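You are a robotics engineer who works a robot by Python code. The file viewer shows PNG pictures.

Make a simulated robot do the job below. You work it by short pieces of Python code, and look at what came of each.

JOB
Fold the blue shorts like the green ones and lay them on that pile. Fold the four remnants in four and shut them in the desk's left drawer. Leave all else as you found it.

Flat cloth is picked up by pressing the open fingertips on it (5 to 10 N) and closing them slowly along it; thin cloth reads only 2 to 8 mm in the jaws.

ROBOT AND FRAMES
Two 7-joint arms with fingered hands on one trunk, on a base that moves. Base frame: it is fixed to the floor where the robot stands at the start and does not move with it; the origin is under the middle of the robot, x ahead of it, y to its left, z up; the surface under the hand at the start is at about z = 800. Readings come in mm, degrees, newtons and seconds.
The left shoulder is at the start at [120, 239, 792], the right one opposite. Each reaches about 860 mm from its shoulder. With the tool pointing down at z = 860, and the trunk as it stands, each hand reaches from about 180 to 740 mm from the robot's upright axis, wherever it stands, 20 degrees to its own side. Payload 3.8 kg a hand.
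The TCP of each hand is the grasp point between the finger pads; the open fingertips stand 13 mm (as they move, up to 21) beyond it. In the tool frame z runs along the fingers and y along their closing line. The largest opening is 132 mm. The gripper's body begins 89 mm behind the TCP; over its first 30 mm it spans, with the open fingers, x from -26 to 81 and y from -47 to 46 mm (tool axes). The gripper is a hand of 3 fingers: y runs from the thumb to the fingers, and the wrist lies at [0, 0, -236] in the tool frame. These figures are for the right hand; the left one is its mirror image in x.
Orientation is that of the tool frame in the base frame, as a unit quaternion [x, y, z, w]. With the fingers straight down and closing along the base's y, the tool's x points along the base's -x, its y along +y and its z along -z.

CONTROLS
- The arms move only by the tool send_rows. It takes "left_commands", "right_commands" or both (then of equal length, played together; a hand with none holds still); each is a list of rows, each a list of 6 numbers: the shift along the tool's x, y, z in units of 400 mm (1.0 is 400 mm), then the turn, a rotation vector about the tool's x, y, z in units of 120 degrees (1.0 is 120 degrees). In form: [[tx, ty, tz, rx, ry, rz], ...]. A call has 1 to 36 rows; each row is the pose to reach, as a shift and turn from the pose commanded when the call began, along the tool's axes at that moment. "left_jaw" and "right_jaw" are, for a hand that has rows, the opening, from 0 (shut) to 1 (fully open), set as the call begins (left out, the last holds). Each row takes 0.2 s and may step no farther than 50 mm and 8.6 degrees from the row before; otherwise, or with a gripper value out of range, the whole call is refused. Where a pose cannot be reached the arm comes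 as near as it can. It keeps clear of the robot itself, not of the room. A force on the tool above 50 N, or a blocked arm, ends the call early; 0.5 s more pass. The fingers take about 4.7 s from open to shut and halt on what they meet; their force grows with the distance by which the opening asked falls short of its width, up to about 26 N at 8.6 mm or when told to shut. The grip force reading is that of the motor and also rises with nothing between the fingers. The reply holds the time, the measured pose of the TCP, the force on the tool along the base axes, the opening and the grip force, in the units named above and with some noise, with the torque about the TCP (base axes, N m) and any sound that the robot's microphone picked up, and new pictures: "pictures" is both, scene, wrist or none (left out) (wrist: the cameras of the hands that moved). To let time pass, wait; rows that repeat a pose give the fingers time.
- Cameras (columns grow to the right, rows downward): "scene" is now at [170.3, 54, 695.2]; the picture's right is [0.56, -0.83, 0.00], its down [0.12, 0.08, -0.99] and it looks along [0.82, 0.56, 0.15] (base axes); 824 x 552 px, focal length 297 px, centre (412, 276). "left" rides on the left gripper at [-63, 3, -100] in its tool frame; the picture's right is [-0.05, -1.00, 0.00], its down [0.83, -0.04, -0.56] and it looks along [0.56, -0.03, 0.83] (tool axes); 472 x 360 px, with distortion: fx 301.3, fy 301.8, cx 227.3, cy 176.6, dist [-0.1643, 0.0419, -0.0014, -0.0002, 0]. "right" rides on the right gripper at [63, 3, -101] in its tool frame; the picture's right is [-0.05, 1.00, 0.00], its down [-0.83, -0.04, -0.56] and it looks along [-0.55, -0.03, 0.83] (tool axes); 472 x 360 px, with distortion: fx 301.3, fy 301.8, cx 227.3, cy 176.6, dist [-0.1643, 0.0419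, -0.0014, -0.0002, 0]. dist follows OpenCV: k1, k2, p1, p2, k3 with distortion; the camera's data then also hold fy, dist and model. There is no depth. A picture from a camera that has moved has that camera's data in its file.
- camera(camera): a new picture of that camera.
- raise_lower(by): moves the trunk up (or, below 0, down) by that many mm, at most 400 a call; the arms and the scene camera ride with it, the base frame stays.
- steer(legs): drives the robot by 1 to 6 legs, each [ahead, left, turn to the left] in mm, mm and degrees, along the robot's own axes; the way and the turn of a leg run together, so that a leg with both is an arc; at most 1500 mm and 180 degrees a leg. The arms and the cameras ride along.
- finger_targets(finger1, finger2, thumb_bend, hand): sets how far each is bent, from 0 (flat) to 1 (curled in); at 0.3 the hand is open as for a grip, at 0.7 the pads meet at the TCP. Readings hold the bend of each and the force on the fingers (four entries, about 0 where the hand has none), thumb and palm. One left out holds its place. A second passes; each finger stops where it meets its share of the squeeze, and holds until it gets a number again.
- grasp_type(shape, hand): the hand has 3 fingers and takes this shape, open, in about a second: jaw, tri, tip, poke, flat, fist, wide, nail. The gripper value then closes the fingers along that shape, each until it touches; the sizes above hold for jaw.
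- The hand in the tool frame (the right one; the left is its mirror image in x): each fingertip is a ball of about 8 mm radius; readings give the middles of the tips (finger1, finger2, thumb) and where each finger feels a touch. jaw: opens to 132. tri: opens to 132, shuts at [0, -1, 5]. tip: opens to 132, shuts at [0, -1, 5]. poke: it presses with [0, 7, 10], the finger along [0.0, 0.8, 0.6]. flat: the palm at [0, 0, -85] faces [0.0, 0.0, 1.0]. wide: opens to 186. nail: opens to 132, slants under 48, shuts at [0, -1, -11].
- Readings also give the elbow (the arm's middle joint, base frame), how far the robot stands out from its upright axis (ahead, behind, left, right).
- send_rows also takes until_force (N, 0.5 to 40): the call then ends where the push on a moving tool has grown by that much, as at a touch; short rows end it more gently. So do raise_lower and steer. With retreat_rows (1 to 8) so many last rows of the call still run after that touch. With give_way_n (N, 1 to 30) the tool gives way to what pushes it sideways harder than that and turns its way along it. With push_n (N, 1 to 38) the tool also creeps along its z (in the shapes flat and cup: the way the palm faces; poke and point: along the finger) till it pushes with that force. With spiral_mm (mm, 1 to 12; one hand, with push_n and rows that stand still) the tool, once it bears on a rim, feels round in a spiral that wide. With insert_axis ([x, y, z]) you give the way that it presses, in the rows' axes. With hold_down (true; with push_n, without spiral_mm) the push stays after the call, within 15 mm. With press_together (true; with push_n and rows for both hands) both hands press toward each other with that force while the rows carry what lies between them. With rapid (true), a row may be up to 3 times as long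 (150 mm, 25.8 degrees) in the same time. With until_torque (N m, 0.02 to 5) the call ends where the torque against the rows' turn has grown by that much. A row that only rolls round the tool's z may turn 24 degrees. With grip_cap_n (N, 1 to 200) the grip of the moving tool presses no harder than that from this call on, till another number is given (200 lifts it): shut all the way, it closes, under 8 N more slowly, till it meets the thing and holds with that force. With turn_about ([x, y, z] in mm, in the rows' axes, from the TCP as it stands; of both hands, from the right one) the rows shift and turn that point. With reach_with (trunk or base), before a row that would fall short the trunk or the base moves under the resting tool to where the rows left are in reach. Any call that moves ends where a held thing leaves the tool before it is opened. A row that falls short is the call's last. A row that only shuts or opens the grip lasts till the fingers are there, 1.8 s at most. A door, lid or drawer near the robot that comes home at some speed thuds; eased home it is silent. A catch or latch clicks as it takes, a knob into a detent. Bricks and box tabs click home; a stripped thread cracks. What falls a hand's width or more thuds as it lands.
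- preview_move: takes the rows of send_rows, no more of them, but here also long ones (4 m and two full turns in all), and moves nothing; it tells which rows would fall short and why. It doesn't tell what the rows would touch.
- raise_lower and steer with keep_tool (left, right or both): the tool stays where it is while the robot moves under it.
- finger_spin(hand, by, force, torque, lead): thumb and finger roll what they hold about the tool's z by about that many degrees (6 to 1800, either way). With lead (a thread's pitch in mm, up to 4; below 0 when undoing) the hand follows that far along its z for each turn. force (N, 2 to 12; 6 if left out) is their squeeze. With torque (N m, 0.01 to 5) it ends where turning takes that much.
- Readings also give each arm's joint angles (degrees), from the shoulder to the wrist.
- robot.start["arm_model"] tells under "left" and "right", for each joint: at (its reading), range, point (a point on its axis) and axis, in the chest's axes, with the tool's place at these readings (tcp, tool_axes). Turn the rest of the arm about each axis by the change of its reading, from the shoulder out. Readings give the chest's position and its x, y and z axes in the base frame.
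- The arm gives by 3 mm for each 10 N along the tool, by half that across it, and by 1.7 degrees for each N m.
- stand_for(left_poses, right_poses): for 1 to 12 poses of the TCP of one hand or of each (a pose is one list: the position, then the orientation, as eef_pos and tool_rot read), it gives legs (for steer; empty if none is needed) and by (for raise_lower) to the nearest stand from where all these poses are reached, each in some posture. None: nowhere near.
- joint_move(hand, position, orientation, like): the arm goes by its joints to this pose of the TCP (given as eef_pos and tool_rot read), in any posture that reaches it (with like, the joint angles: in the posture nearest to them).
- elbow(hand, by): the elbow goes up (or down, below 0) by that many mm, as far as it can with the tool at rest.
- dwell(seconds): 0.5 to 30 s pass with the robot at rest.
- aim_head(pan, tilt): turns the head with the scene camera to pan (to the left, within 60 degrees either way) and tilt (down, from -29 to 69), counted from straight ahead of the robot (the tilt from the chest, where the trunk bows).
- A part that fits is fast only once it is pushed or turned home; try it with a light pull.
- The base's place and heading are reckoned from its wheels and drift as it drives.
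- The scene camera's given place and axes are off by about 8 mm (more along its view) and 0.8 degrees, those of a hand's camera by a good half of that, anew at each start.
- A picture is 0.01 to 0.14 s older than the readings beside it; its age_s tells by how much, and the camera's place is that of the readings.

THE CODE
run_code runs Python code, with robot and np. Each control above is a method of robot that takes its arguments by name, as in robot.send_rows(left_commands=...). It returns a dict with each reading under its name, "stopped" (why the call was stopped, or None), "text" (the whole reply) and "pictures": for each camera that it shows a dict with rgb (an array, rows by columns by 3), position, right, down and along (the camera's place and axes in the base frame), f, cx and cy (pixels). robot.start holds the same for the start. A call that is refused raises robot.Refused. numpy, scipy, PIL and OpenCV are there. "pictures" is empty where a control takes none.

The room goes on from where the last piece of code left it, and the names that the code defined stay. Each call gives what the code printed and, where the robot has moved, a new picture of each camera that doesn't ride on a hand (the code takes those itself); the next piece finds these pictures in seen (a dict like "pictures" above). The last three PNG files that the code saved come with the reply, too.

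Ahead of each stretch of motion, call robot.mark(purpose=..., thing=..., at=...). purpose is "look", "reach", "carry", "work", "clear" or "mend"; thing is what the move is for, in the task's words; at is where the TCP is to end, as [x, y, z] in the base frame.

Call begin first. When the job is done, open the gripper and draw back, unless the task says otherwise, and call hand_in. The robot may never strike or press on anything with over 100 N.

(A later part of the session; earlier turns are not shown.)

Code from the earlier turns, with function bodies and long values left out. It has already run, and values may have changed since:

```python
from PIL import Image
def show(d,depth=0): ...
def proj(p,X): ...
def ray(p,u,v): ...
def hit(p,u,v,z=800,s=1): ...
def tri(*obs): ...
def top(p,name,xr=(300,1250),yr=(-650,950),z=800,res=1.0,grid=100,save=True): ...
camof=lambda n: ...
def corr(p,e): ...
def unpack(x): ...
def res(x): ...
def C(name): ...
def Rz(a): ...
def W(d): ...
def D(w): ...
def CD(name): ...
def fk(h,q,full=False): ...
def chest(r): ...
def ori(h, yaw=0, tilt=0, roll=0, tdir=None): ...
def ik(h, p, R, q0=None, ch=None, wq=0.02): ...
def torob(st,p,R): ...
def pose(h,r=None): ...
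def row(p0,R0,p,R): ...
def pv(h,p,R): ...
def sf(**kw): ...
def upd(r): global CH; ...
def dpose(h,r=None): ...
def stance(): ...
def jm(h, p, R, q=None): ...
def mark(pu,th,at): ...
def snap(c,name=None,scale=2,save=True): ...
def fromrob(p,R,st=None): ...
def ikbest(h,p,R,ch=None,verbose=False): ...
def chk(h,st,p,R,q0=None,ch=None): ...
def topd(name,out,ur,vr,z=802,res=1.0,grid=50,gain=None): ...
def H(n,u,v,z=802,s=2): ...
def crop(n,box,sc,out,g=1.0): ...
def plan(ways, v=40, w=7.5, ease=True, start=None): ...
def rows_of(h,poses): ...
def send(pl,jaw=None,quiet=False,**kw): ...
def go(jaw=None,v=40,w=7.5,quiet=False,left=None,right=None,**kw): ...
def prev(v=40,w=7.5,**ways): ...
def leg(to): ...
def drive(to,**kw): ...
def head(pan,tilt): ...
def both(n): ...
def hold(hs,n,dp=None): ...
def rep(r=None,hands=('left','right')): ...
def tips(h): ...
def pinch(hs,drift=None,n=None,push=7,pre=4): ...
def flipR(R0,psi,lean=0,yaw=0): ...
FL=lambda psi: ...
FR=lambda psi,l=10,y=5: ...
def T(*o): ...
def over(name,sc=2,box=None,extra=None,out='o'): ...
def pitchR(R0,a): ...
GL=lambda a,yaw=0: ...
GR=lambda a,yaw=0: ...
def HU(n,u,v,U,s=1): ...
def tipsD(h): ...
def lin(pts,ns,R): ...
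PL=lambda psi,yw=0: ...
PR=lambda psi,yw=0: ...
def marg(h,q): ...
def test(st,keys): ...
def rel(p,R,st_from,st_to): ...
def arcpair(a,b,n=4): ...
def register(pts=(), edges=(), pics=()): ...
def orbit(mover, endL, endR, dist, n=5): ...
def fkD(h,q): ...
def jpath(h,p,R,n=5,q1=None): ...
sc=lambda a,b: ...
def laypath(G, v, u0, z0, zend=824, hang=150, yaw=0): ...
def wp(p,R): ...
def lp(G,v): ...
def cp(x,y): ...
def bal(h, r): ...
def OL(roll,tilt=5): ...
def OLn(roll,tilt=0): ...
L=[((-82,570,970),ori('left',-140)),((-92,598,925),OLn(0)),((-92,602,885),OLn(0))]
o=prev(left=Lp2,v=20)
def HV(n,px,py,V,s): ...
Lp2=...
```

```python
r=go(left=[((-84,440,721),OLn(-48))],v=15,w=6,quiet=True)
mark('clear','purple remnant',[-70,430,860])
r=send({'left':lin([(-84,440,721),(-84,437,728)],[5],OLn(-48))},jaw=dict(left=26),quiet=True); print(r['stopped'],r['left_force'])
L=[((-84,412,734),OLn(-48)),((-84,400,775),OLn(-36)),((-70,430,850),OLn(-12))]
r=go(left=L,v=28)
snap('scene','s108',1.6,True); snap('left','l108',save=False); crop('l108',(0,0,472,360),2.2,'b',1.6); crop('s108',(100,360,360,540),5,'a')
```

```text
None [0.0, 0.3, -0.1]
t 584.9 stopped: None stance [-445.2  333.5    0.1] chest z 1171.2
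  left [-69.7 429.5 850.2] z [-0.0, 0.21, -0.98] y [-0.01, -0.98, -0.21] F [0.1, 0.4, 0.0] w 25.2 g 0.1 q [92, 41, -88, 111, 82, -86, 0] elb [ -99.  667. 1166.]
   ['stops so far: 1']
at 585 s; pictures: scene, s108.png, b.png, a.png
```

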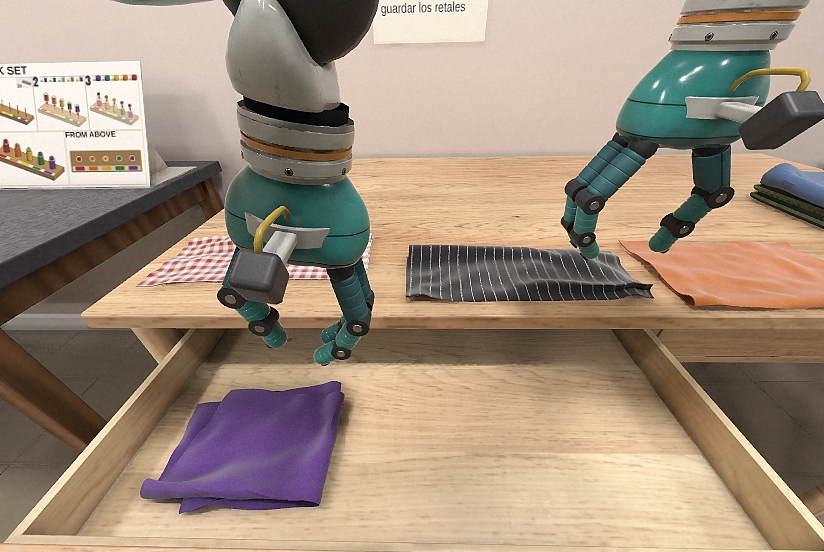

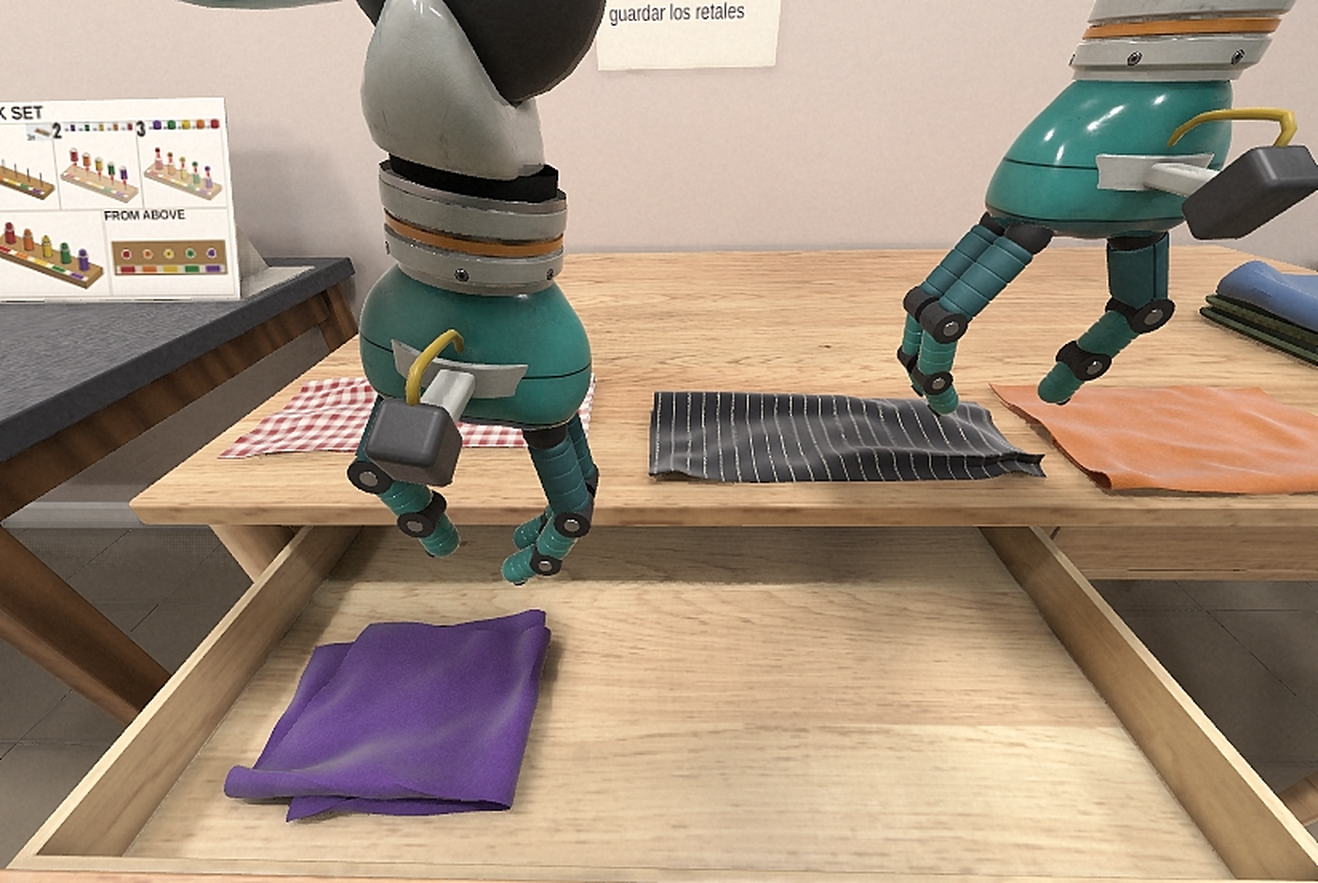

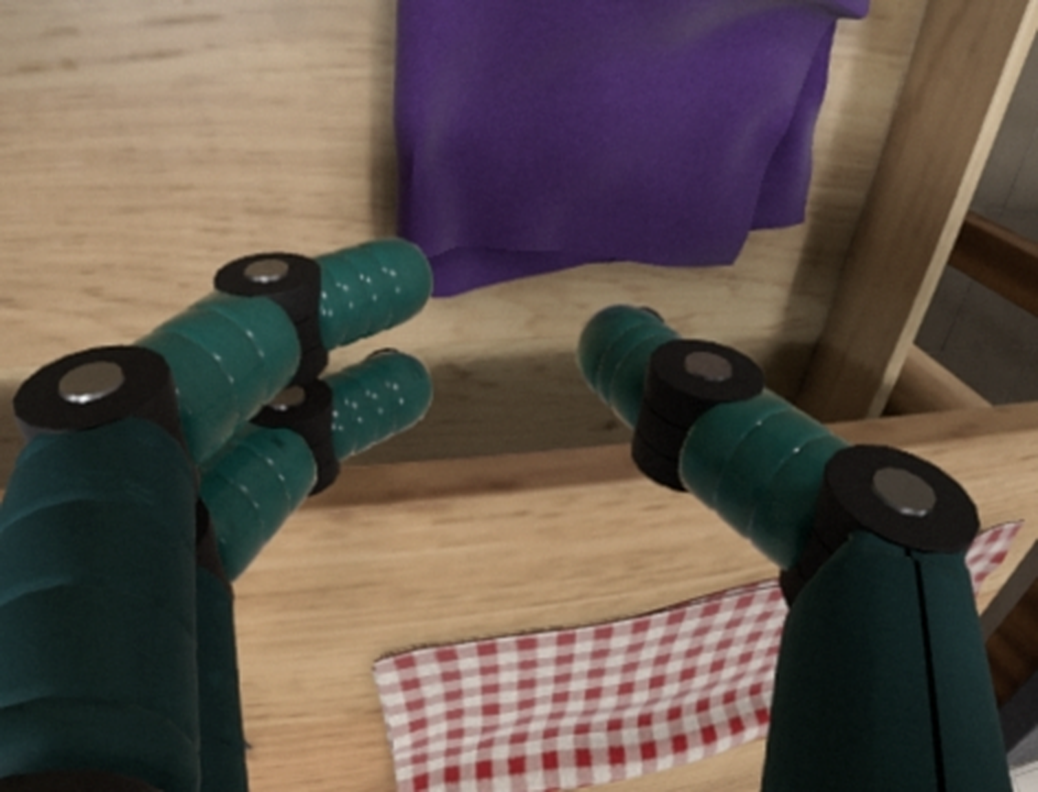

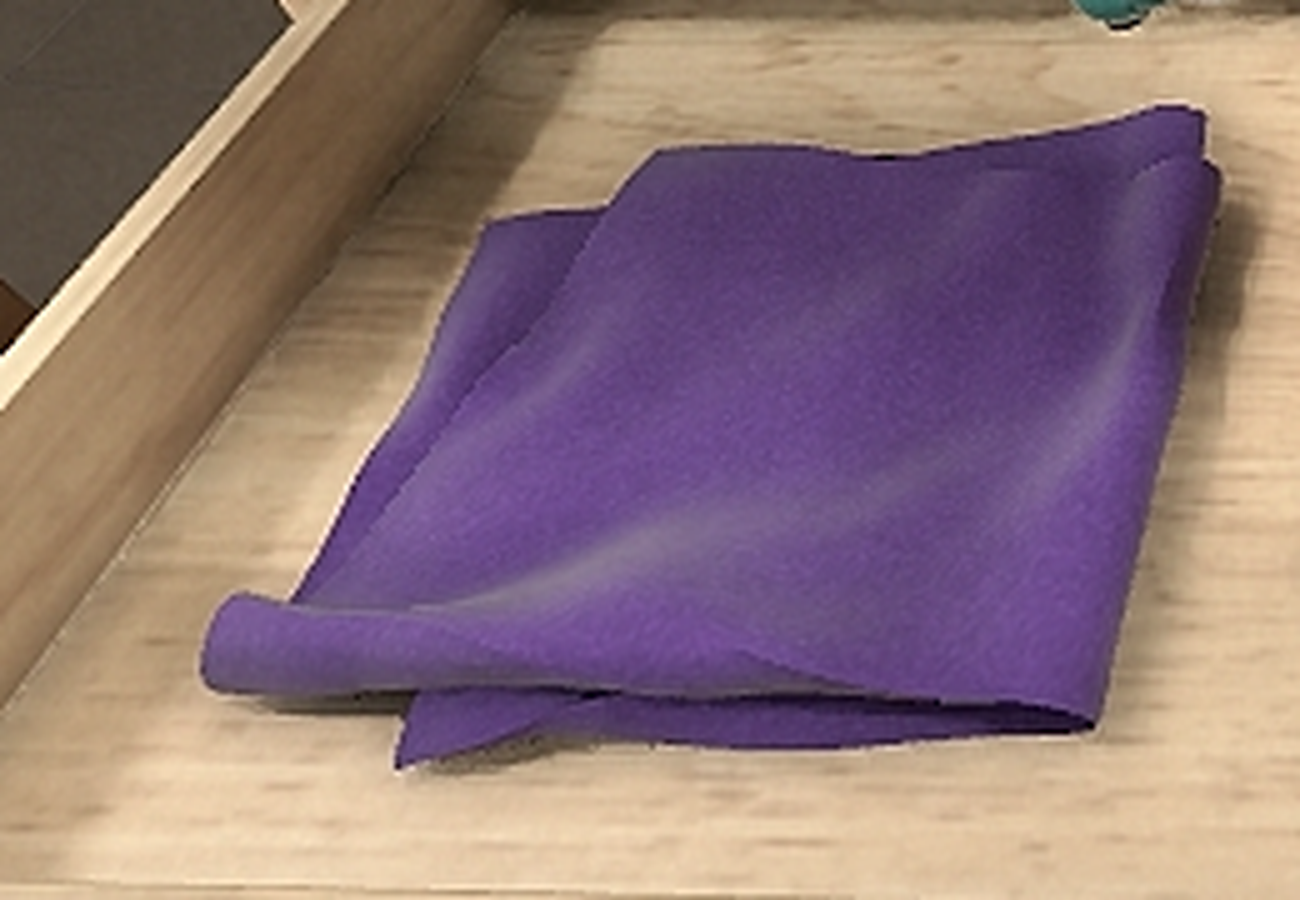

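```python
topd('s108','t',(-200,30),(330,680),703,0.35)
print(T(('s108',228,780,1.6),('l108',868,8,2.2)))
a=crop('r98',(0,40,260,350),2.8,None,1.7); b=crop('s92',(620,340,824,552),4,None,1.6)
im=Image.new('RGB',(a.width+b.width,max(a.height,b.height))); im.paste(a,(0,0)); im.paste(b,(a.width,0)); im.save('both.png')
a=crop('r73',(0,255,230,360),4,None,1.8); b=crop('r76',(100,235,260,360),4,None,1.8)
im=Image.new('RGB',(a.width+b.width,max(a.height,b.height))); im.paste(a,(0,0)); im.paste(b,(a.width,0)); im.save('b.png')
```

```text
(array([-127.2,  625.7,  684.4]), array([1.6, 1.6]))
at 585 s; pictures: t.png, both.png, b.png
```

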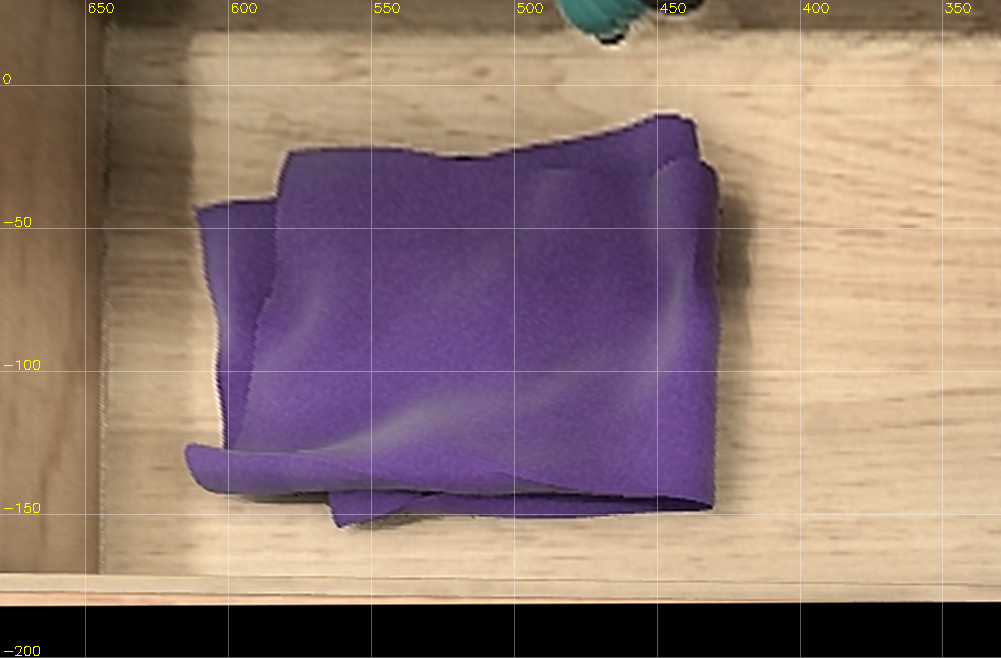

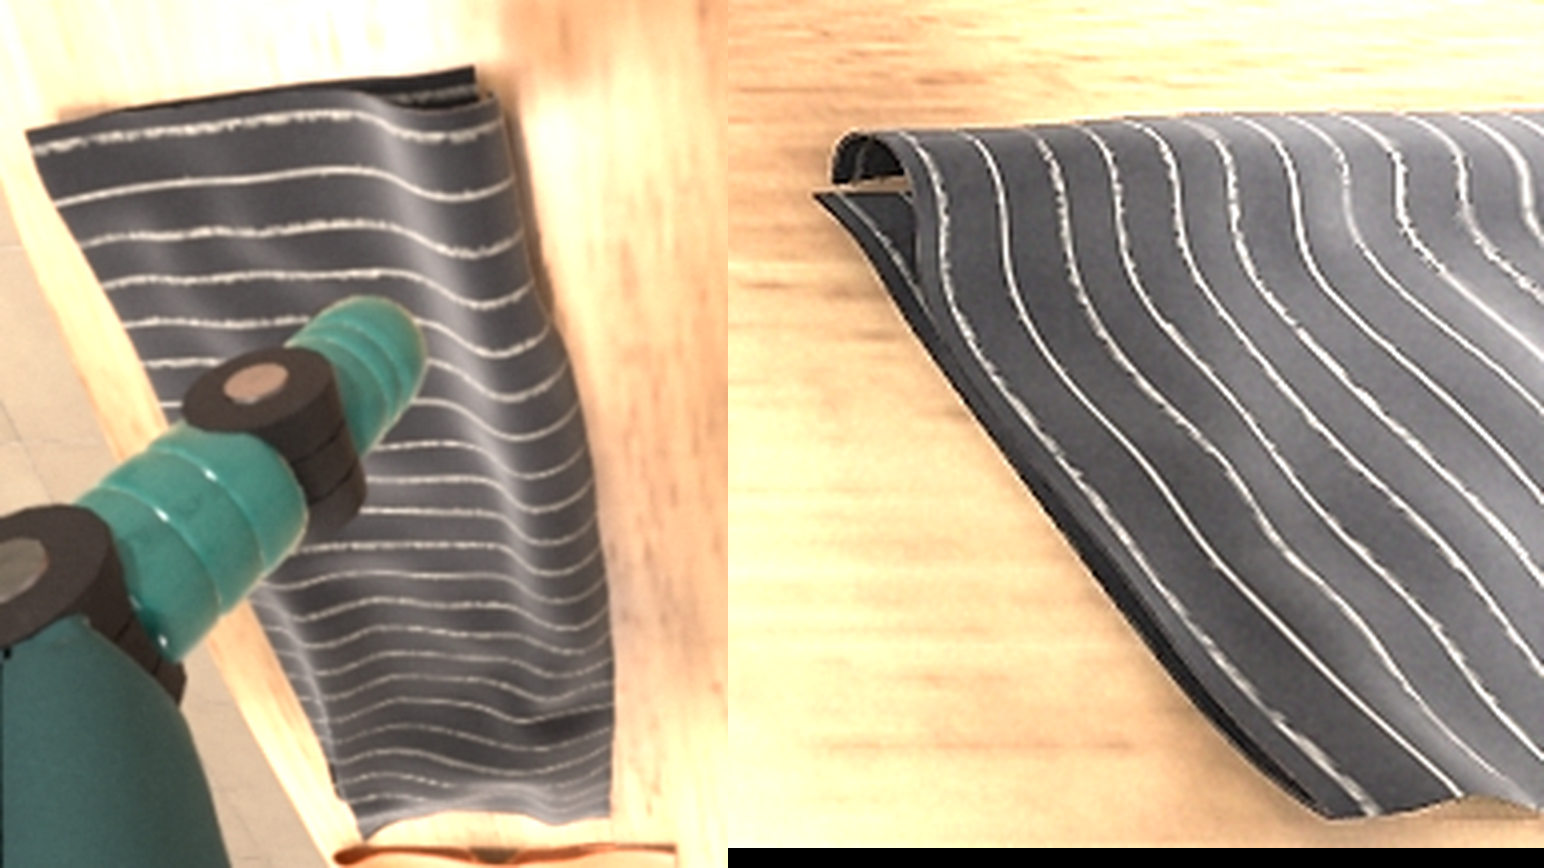

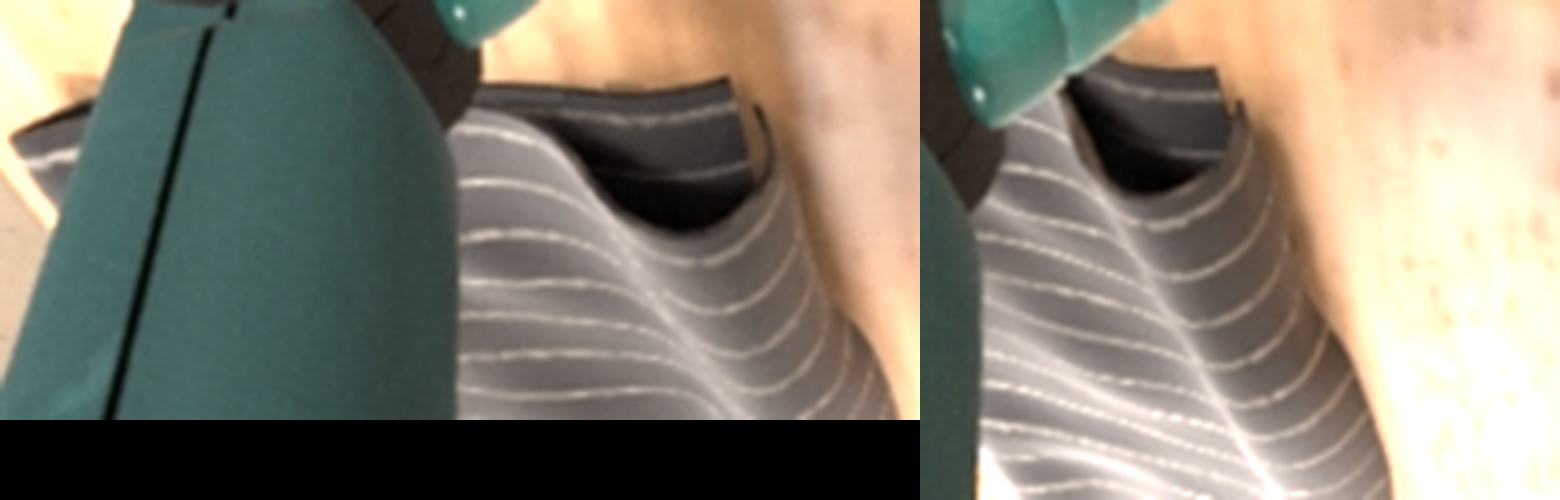

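```python
for n,p_ in dict(NL=(219,458),FL=(303,382),NR=(589,446),FR=(595,374)).items(): print(n,H('s106',*p_,803 if n[0]=='N' else 810,1.6))
L=[((20,500,875),OLn(-4)),((136,562,852),OLn(0))]
o=prev(left=L+[((136,530,812),OLn(0))],v=35); print(o['text'][:200].split('\n')[0])
mark('reach','red check remnant',[136,562,816])
r=go(left=L,jaw=dict(left=72),v=35)
snap('scene','s109',1.6,False); crop('s109',(110,150,410,320),4.6,'a'); snap('left','l109',save=False); crop('l109',(0,0,472,360),2.4,'b',1.5)
```

```text
NL [ 71.  721.2 803. ]
FL [196.2 723.4 810. ]
NR [ 84.  403.2 803. ]
FR [207.3 412.  810. ]
10 rows: ['every row is in reach']
every row is in reach
t 587.1 stopped: None stance [-445.2  333.5    0.1] chest z 1171.7
  left [135.2 563.4 851.4] z [-0.0, -0.0, -1.0] y [0.0, -1.0, 0.0] F [0.0, 0.5, 0.1] w 72.8 g 0.0 q [86, 48, -81, 66, 92, -77, -54] elb [-116.  709. 1154.]
   ['stops so far: 1']
at 587 s; pictures: scene, a.png, b.png
```

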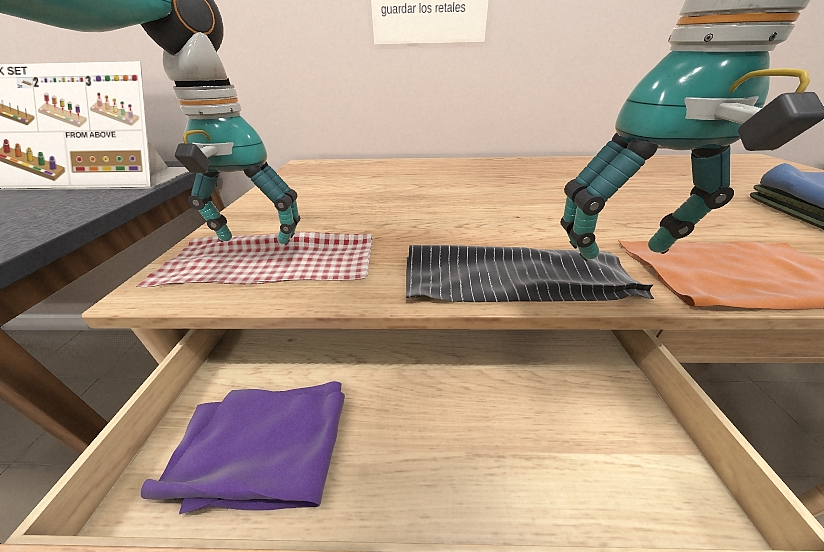

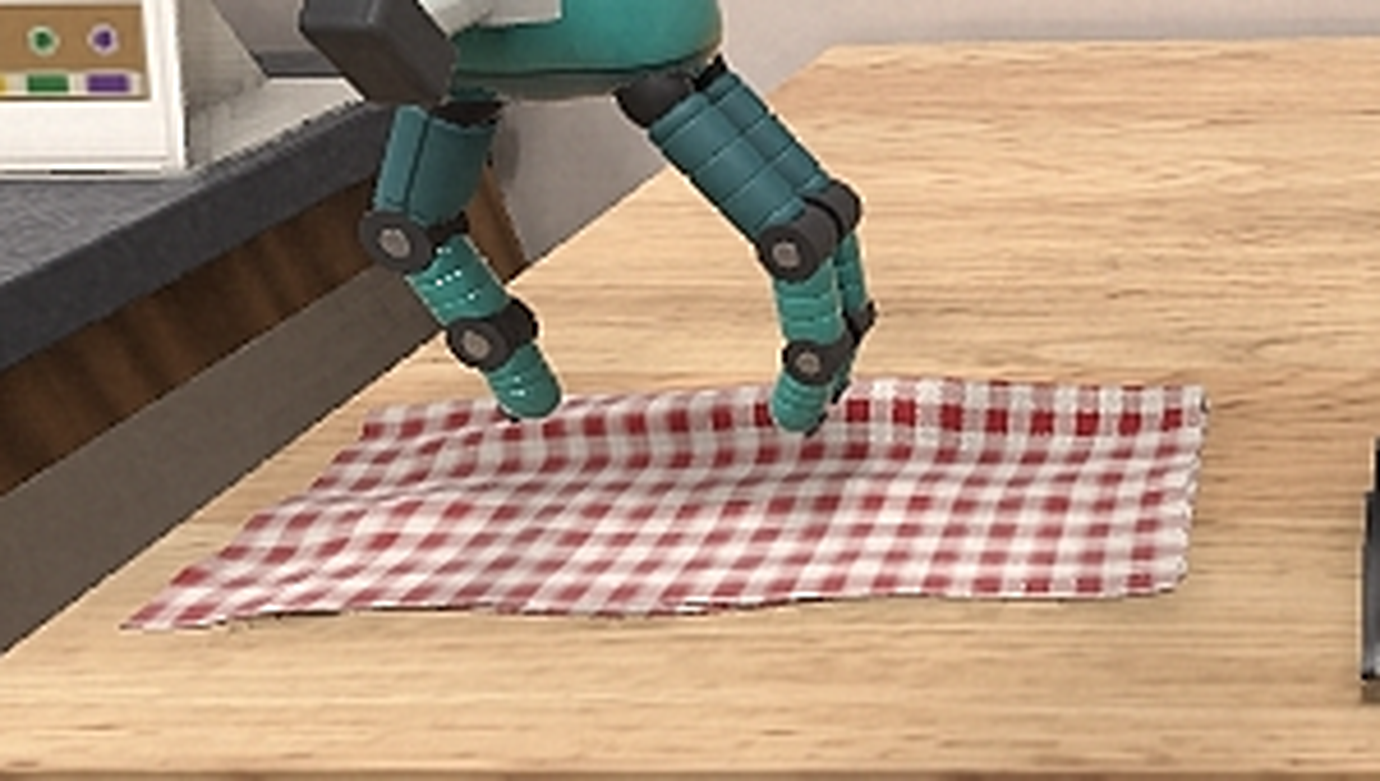

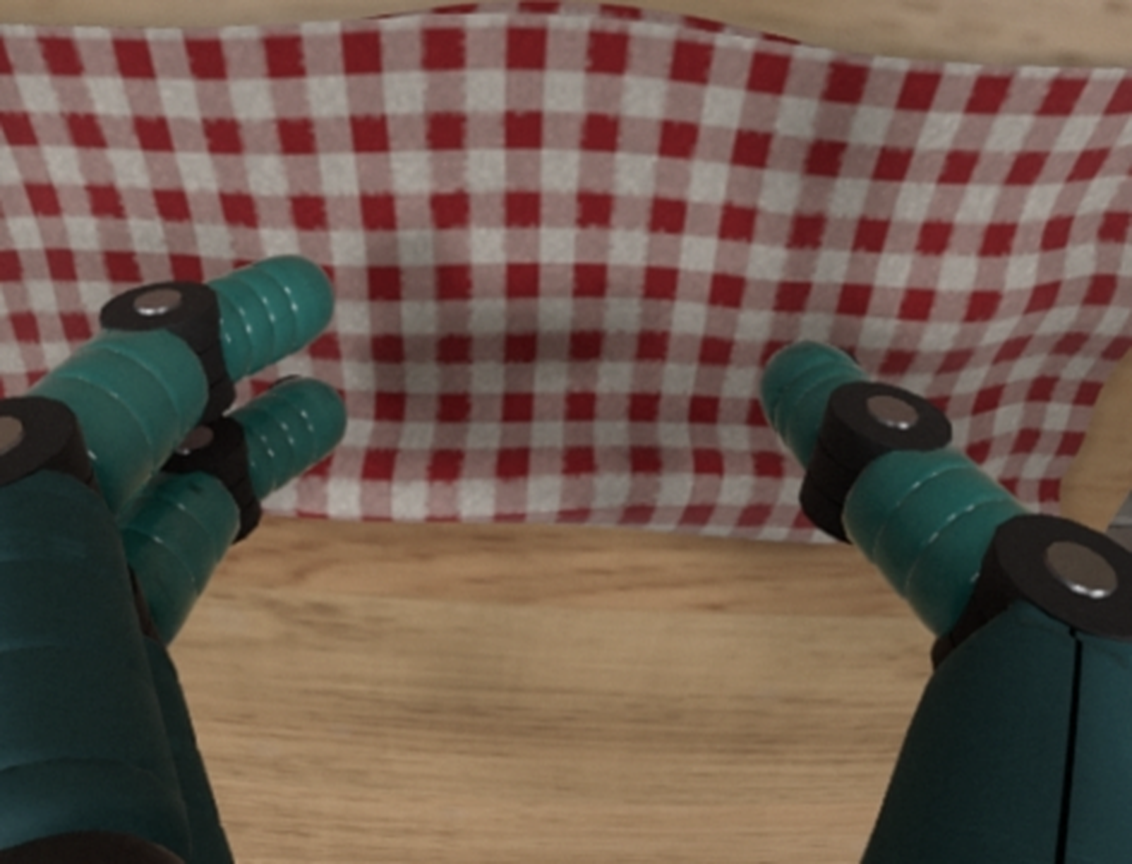

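```python
for x,y in [(283,55),(363,52),(446,48),(527,46),(609,52),(690,60),(768,73),(845,82),(1063,95)]: print(x,H('l109',x,y,806,2.4))
print('left end',H('l109',1062,495,808,2.4),H('l109',1130,355,805,2.4),'fold',H('l109',560,524,815,2.4),'near',H('l109',540,15,805,2.4))
print(tipsD('left'))
```

```text
283 [ 94.4 507.7 806. ]
363 [ 93.7 523.7 806. ]
446 [ 92.5 539.9 806. ]
527 [ 91.5 555.4 806. ]
609 [ 91.7 571.1 806. ]
690 [ 92. 587. 806.]
768 [ 93.  602.7 806. ]
845 [ 93.  618.8 806. ]
1063 [ 89.5 667.5 806. ]
left end [193.5 714.9 808. ] [148.8 715.9 805. ] fold [203.1 568.7 815. ] near [ 85.9 557.6 805. ]
[[123.4 519.3 847.3]
 [147.5 519.2 846.6]
 [134.9 608.7 846.7]]
at 587 s; pictures: none, as the robot has not moved
```

```python
r=go(left=[((145,562,835),OLn(0)),((145,562,817),OLn(0))],v=22,quiet=True)
mark('work','red check remnant',[145,598,815])
r=send(hold(['left'],4),push_n=8); print(bal('left',r),tipsD('left'))
snap('left','l110',save=False)
r=send(hold(['left'],5,dict(left=[0,14,0])),jaw=dict(left=48),push_n=8); print(bal('left',r),tipsD('left'))
snap('scene','s111',1.6,False); crop('s111',(110,180,410,320),4.6,'a'); snap('left','l111',save=False)
a=crop('l110',(0,0,472,260),2.2,None,1.5); b=crop('l111',(0,0,472,260),2.2,None,1.5)
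im=Image.new('RGB',(a.width,a.height*2)); im.paste(a,(0,0)); im.paste(b,(0,a.height)); im.save('b.png')
```

```text
t 589.5 stopped: None stance [-445.2  333.5    0.1] chest z 1171.7
  left [145.1 561.3 813.2] z [0.0, -0.01, -1.0] y [0.0, -1.0, 0.01] F [-1.2, 1.6, 8.2] w 71.1 g 0.1 q [84, 43, -80, 59, 91, -74, -58] elb [-112.  692. 1129.]
   ['stops so far: 1']
(array([-0.4, -0. ,  0.1]), array([-1.4, -1.3, -8.2]), np.float64(49.6)) [[134.1 518.7 808.4]
 [157.4 518.  808.8]
 [144.7 605.7 808.4]]
t 591.0 stopped: None stance [-445.2  333.5    0.1] chest z 1171.8
  left [145.6 573.9 811.7] z [0.0, -0.0, -1.0] y [0.0, -1.0, 0.0] F [-2.1, -1.2, 11.3] w 21.8 g 1.7 q [83, 44, -80, 58, 90, -74, -59] elb [-115.  697. 1129.]
   ['stops so far: 1']
(array([-0.2, -0.1,  0. ]), array([ -1.8,   1.6, -11.3]), np.float64(14.4)) [[133.7 560.6 809.2]
 [156.9 558.8 808.3]
 [145.5 589.1 809.7]]
at 591 s; pictures: scene, a.png, b.png
```

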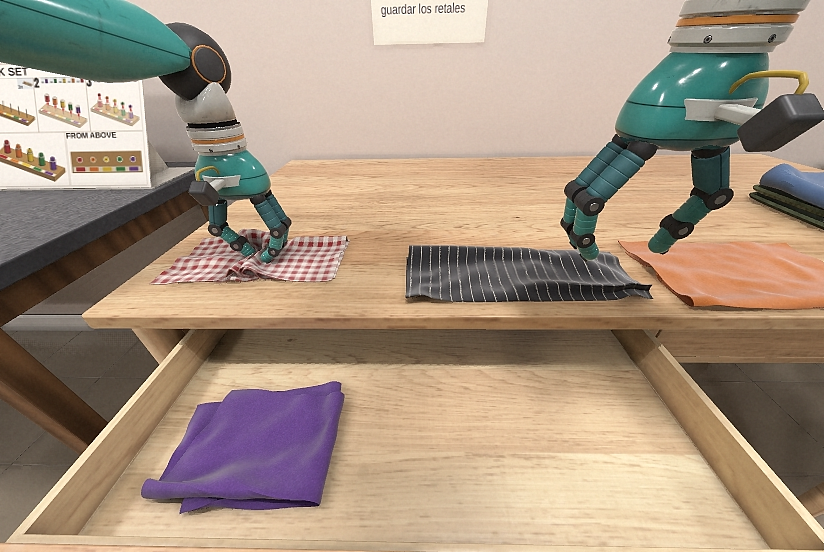

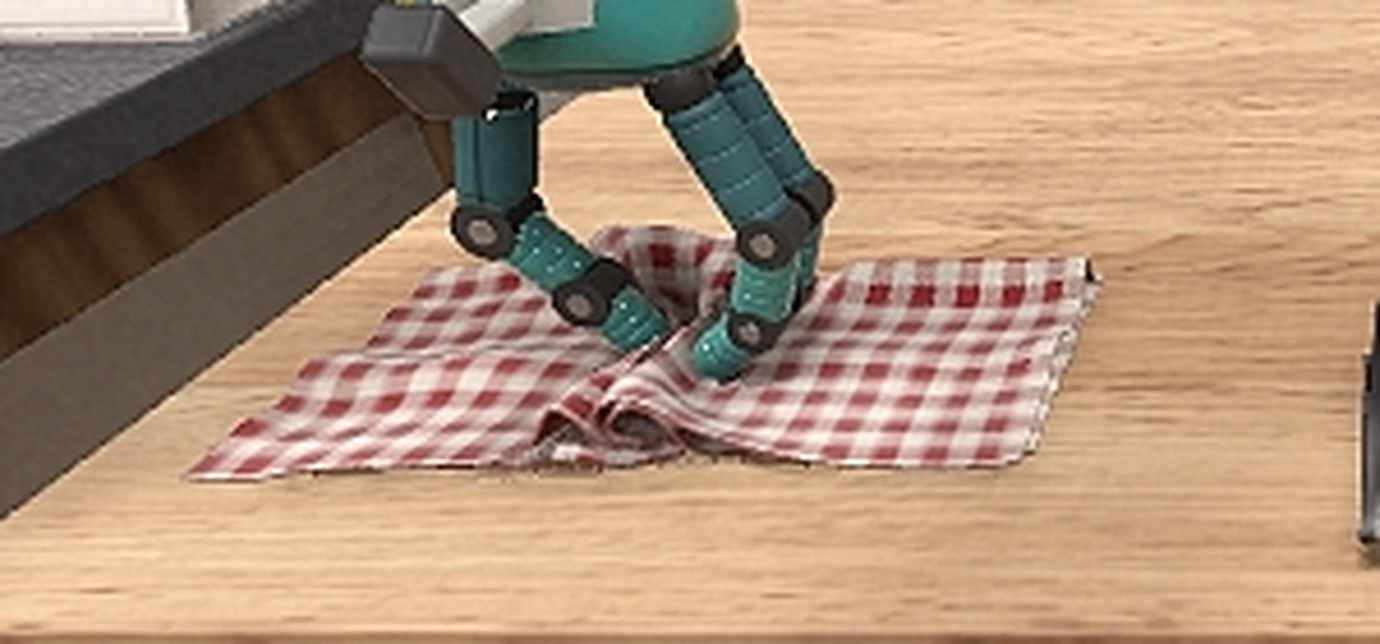

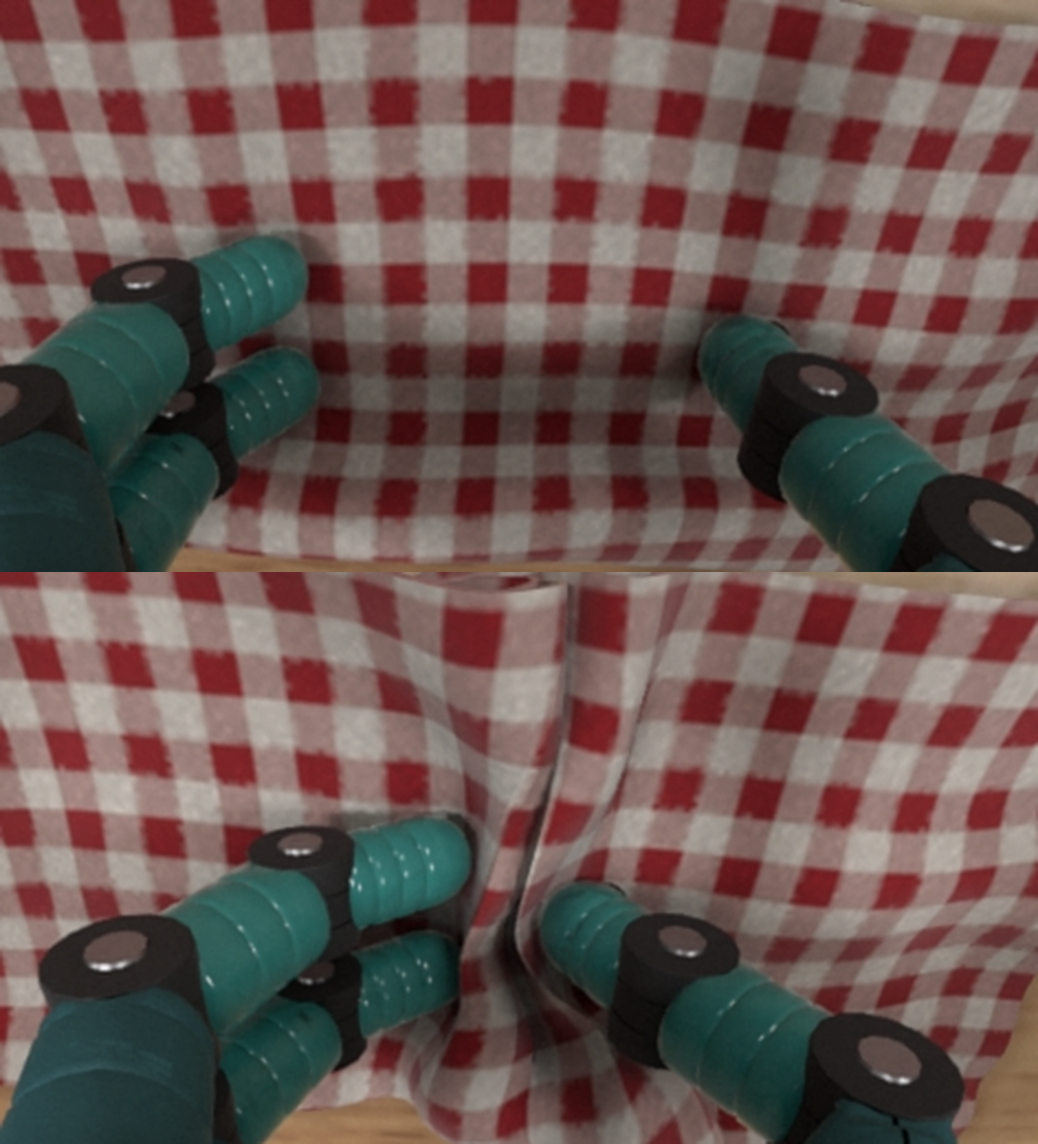

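```python
r=send(hold(['left'],6),jaw=dict(left=0),push_n=7); print(tips('left'))
snap('left','l112',save=False)
L=[((143,574,860),OLn(0)),((120,560,980),OLn(0))]
o=prev(left=L,v=22); print(o['text'][:100].split('\n')[0])
if r['left_finger_force']>20 and 'every row' in o['text'][:60]:
    mark('work','red check remnant',[120,560,980])
    r=go(left=L,v=22); print(tips('left'))
snap('scene','s113',1.6,False); crop('s113',(110,90,410,320),4,'a'); snap('left','l113',save=False)
a=crop('l112',(0,0,472,260),2.2,None,1.5); b=crop('l113',(0,0,472,260),2.2,None,1.5)
im=Image.new('RGB',(a.width,a.height*2)); im.paste(a,(0,0)); im.paste(b,(0,a.height)); im.save('b.png')
```

```text
t 592.7 stopped: None stance [-445.2  333.5    0.1] chest z 1171.7
  left [145.9 575.6 811.5] z [0.0, 0.0, -1.0] y [0.0, -1.0, 0.0] F [-0.7, -0.1, 7.6] w 12.9 g 25.8 q [83, 44, -80, 58, 90, -74, -59] elb [-114.  697. 1129.]
   ['stops so far: 1']
('gap 17.5', [0.71, 0.7, 0.67])
9 rows: ['every row is in reach']
every row is in reach
t 594.9 stopped: None stance [-445.2  333.5    0.1] chest z 1171.4
  left [119.  560.  976.6] z [0.0, 0.0, -1.0] y [0.0, -1.0, 0.0] F [0.0, 0.2, -0.2] w 9.2 g 26.1 q [95, 55, -75, 75, 96, -89, -50] elb [-127.  731. 1214.]
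   ['stops so far: 1']
('gap 17.0', [0.71, 0.7, 0.68])
at 596 s; pictures: scene, a.png, b.png
```

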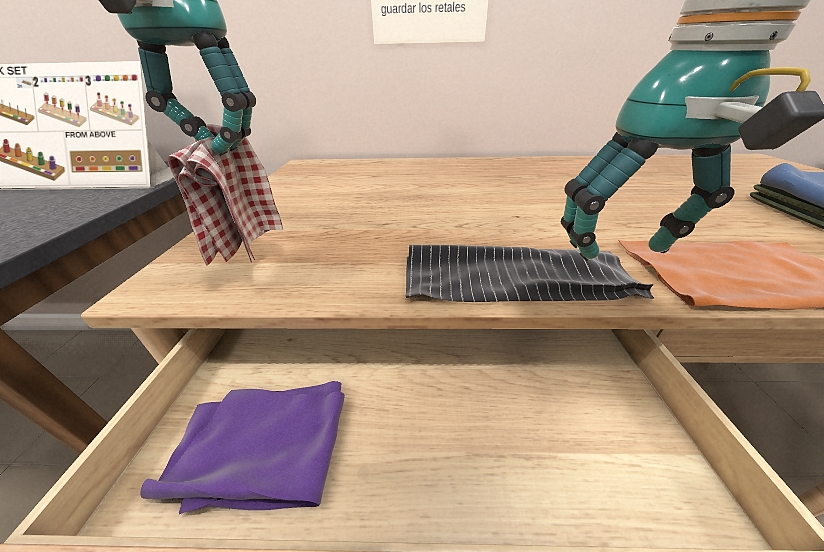

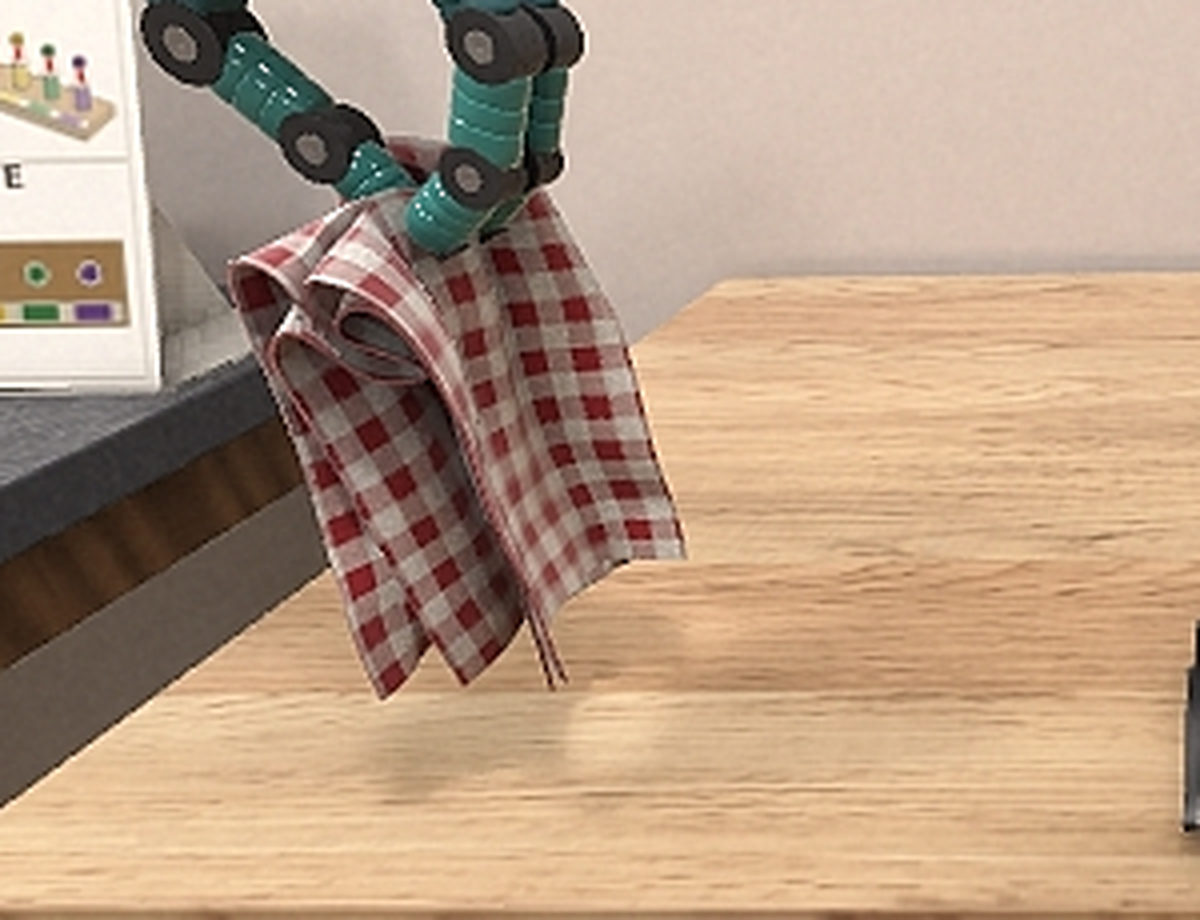

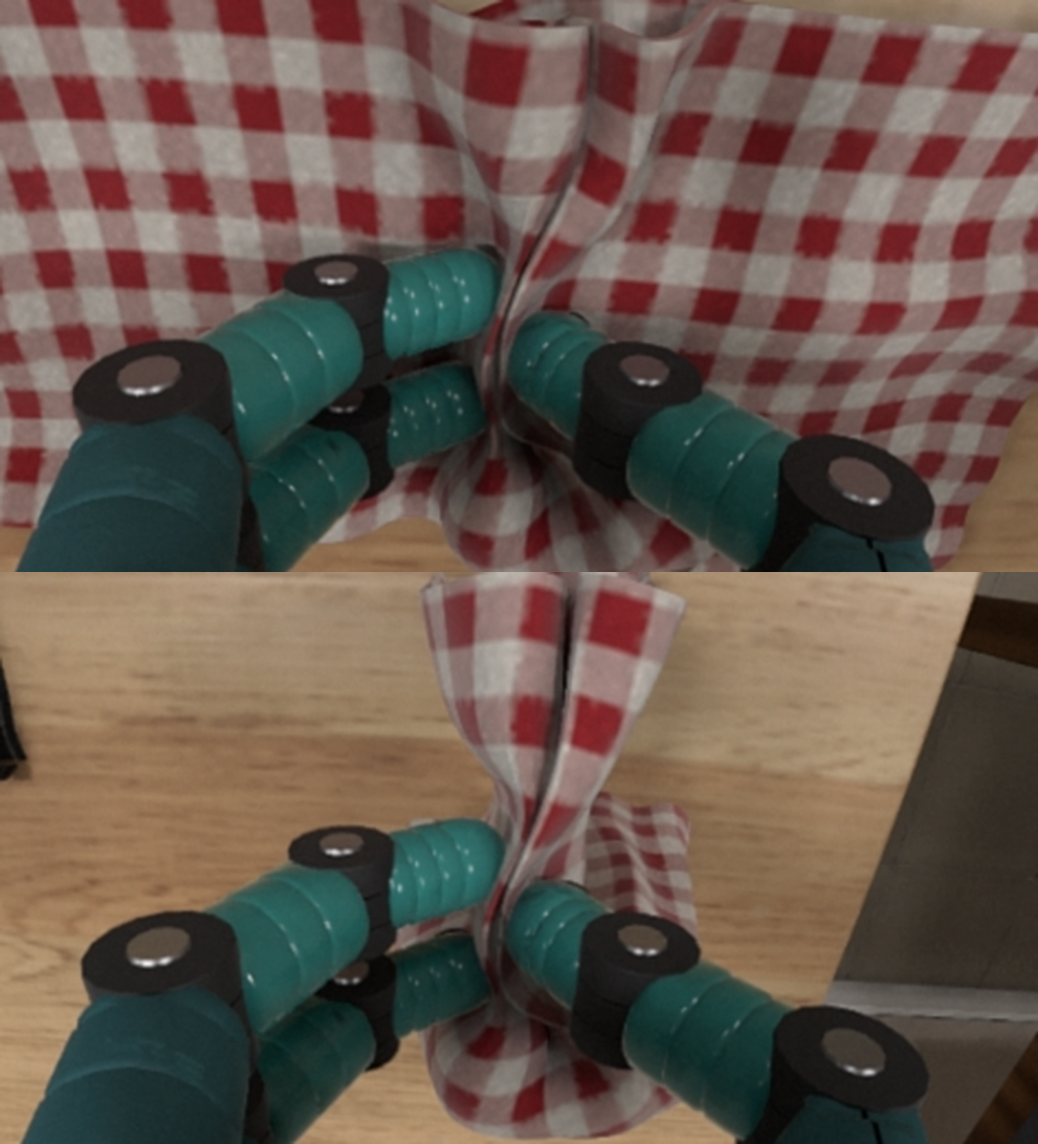

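```python
print(HU('s113',110+385/4,90+698/4,75,1),HU('s113',110+686/4,90+557/4,180,1))
def ORn(roll,tilt=0): return ori('right',180,tilt,roll)
La=[((10,470,985),OLn(0)),((-80,330,965),OLn(0)),((-86,258,900),OLn(0)),((-86,252,858),OLn(0))]
Ra=[((50,140,895),ORn(0)),((95,170,880),ORn(0)),((100,190,865),ORn(0)),((100,198,858),ORn(0))]
Lb=[((-86,258,836),OLn(4)),((-86,285,805),OLn(12)),((-86,332,762),OLn(26)),((-86,370,733),OLn(38)),((-86,392,724),OLn(44))]
o=prev(left=La+Lb,v=40); print(o['text'][:300].split('\n')[0])
o=prev(right=Ra+[((100,198,812),ORn(0)),((90,198,975),ORn(0)),((-86,198,960),ORn(0)),((-86,240,850),ORn(0)),((-86,100,722),ORn(-44))],v=45); print(o['text'][:300].split('\n')[0])
```

```text
[ 75.  613.3 834.6] [180.  552.1 833.3]
19 rows: ['every row is in reach']
every row is in reach
22 rows: ['every row is in reach']
every row is in reach
at 596 s; pictures: scene
```

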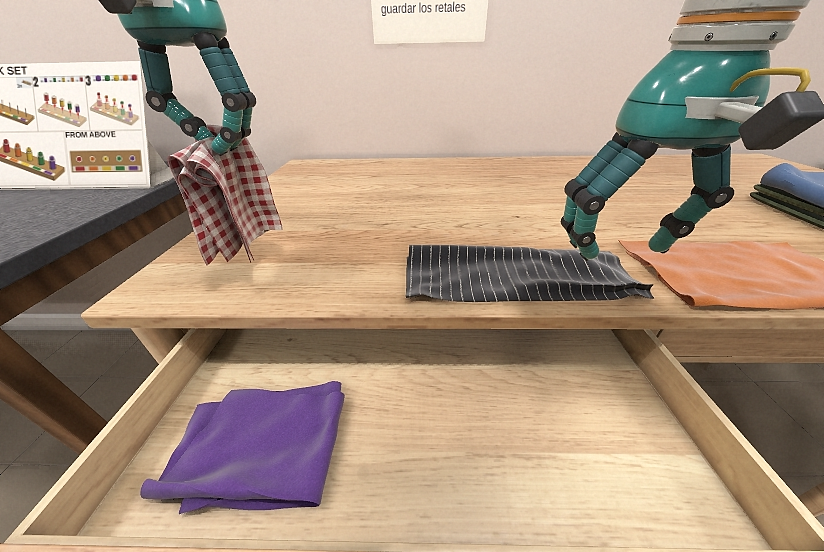

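```python
mark('carry','red check remnant',[-86,392,724])
La[-1]=((-86,235,868),OLn(0)); La[-2]=((-86,242,905),OLn(0))
r=go(left=La,right=Ra,jaw=dict(right=72),v=36); print(tips('left'))
snap('scene','s114',1.6,True); both(114)
```

```text
t 599.6 stopped: None stance [-445.2  333.5    0.1] chest z 1171.4
  left [-86.  234.9 866. ] z [-0.0, 0.0, -1.0] y [0.0, -1.0, -0.0] F [0.4, 0.1, -0.5] w 9.2 g 26.2 q [98, 17, -84, 92, 86, -80, 5] elb [ -87.  529. 1158.]
  right [100.4 198.2 858.5] z [0.0, 0.0, -1.0] y [-0.0, 1.0, 0.0] F [-0.3, 0.0, -0.5] w 71.4 g 0.0 q [72, 36, -49, 76, -114, 97, 138] elb [-120.   -3. 1068.]
   ['stops so far: 1']
('gap 16.5', [0.71, 0.7, 0.68])
at 601 s; pictures: scene, s114.png, both.png
```

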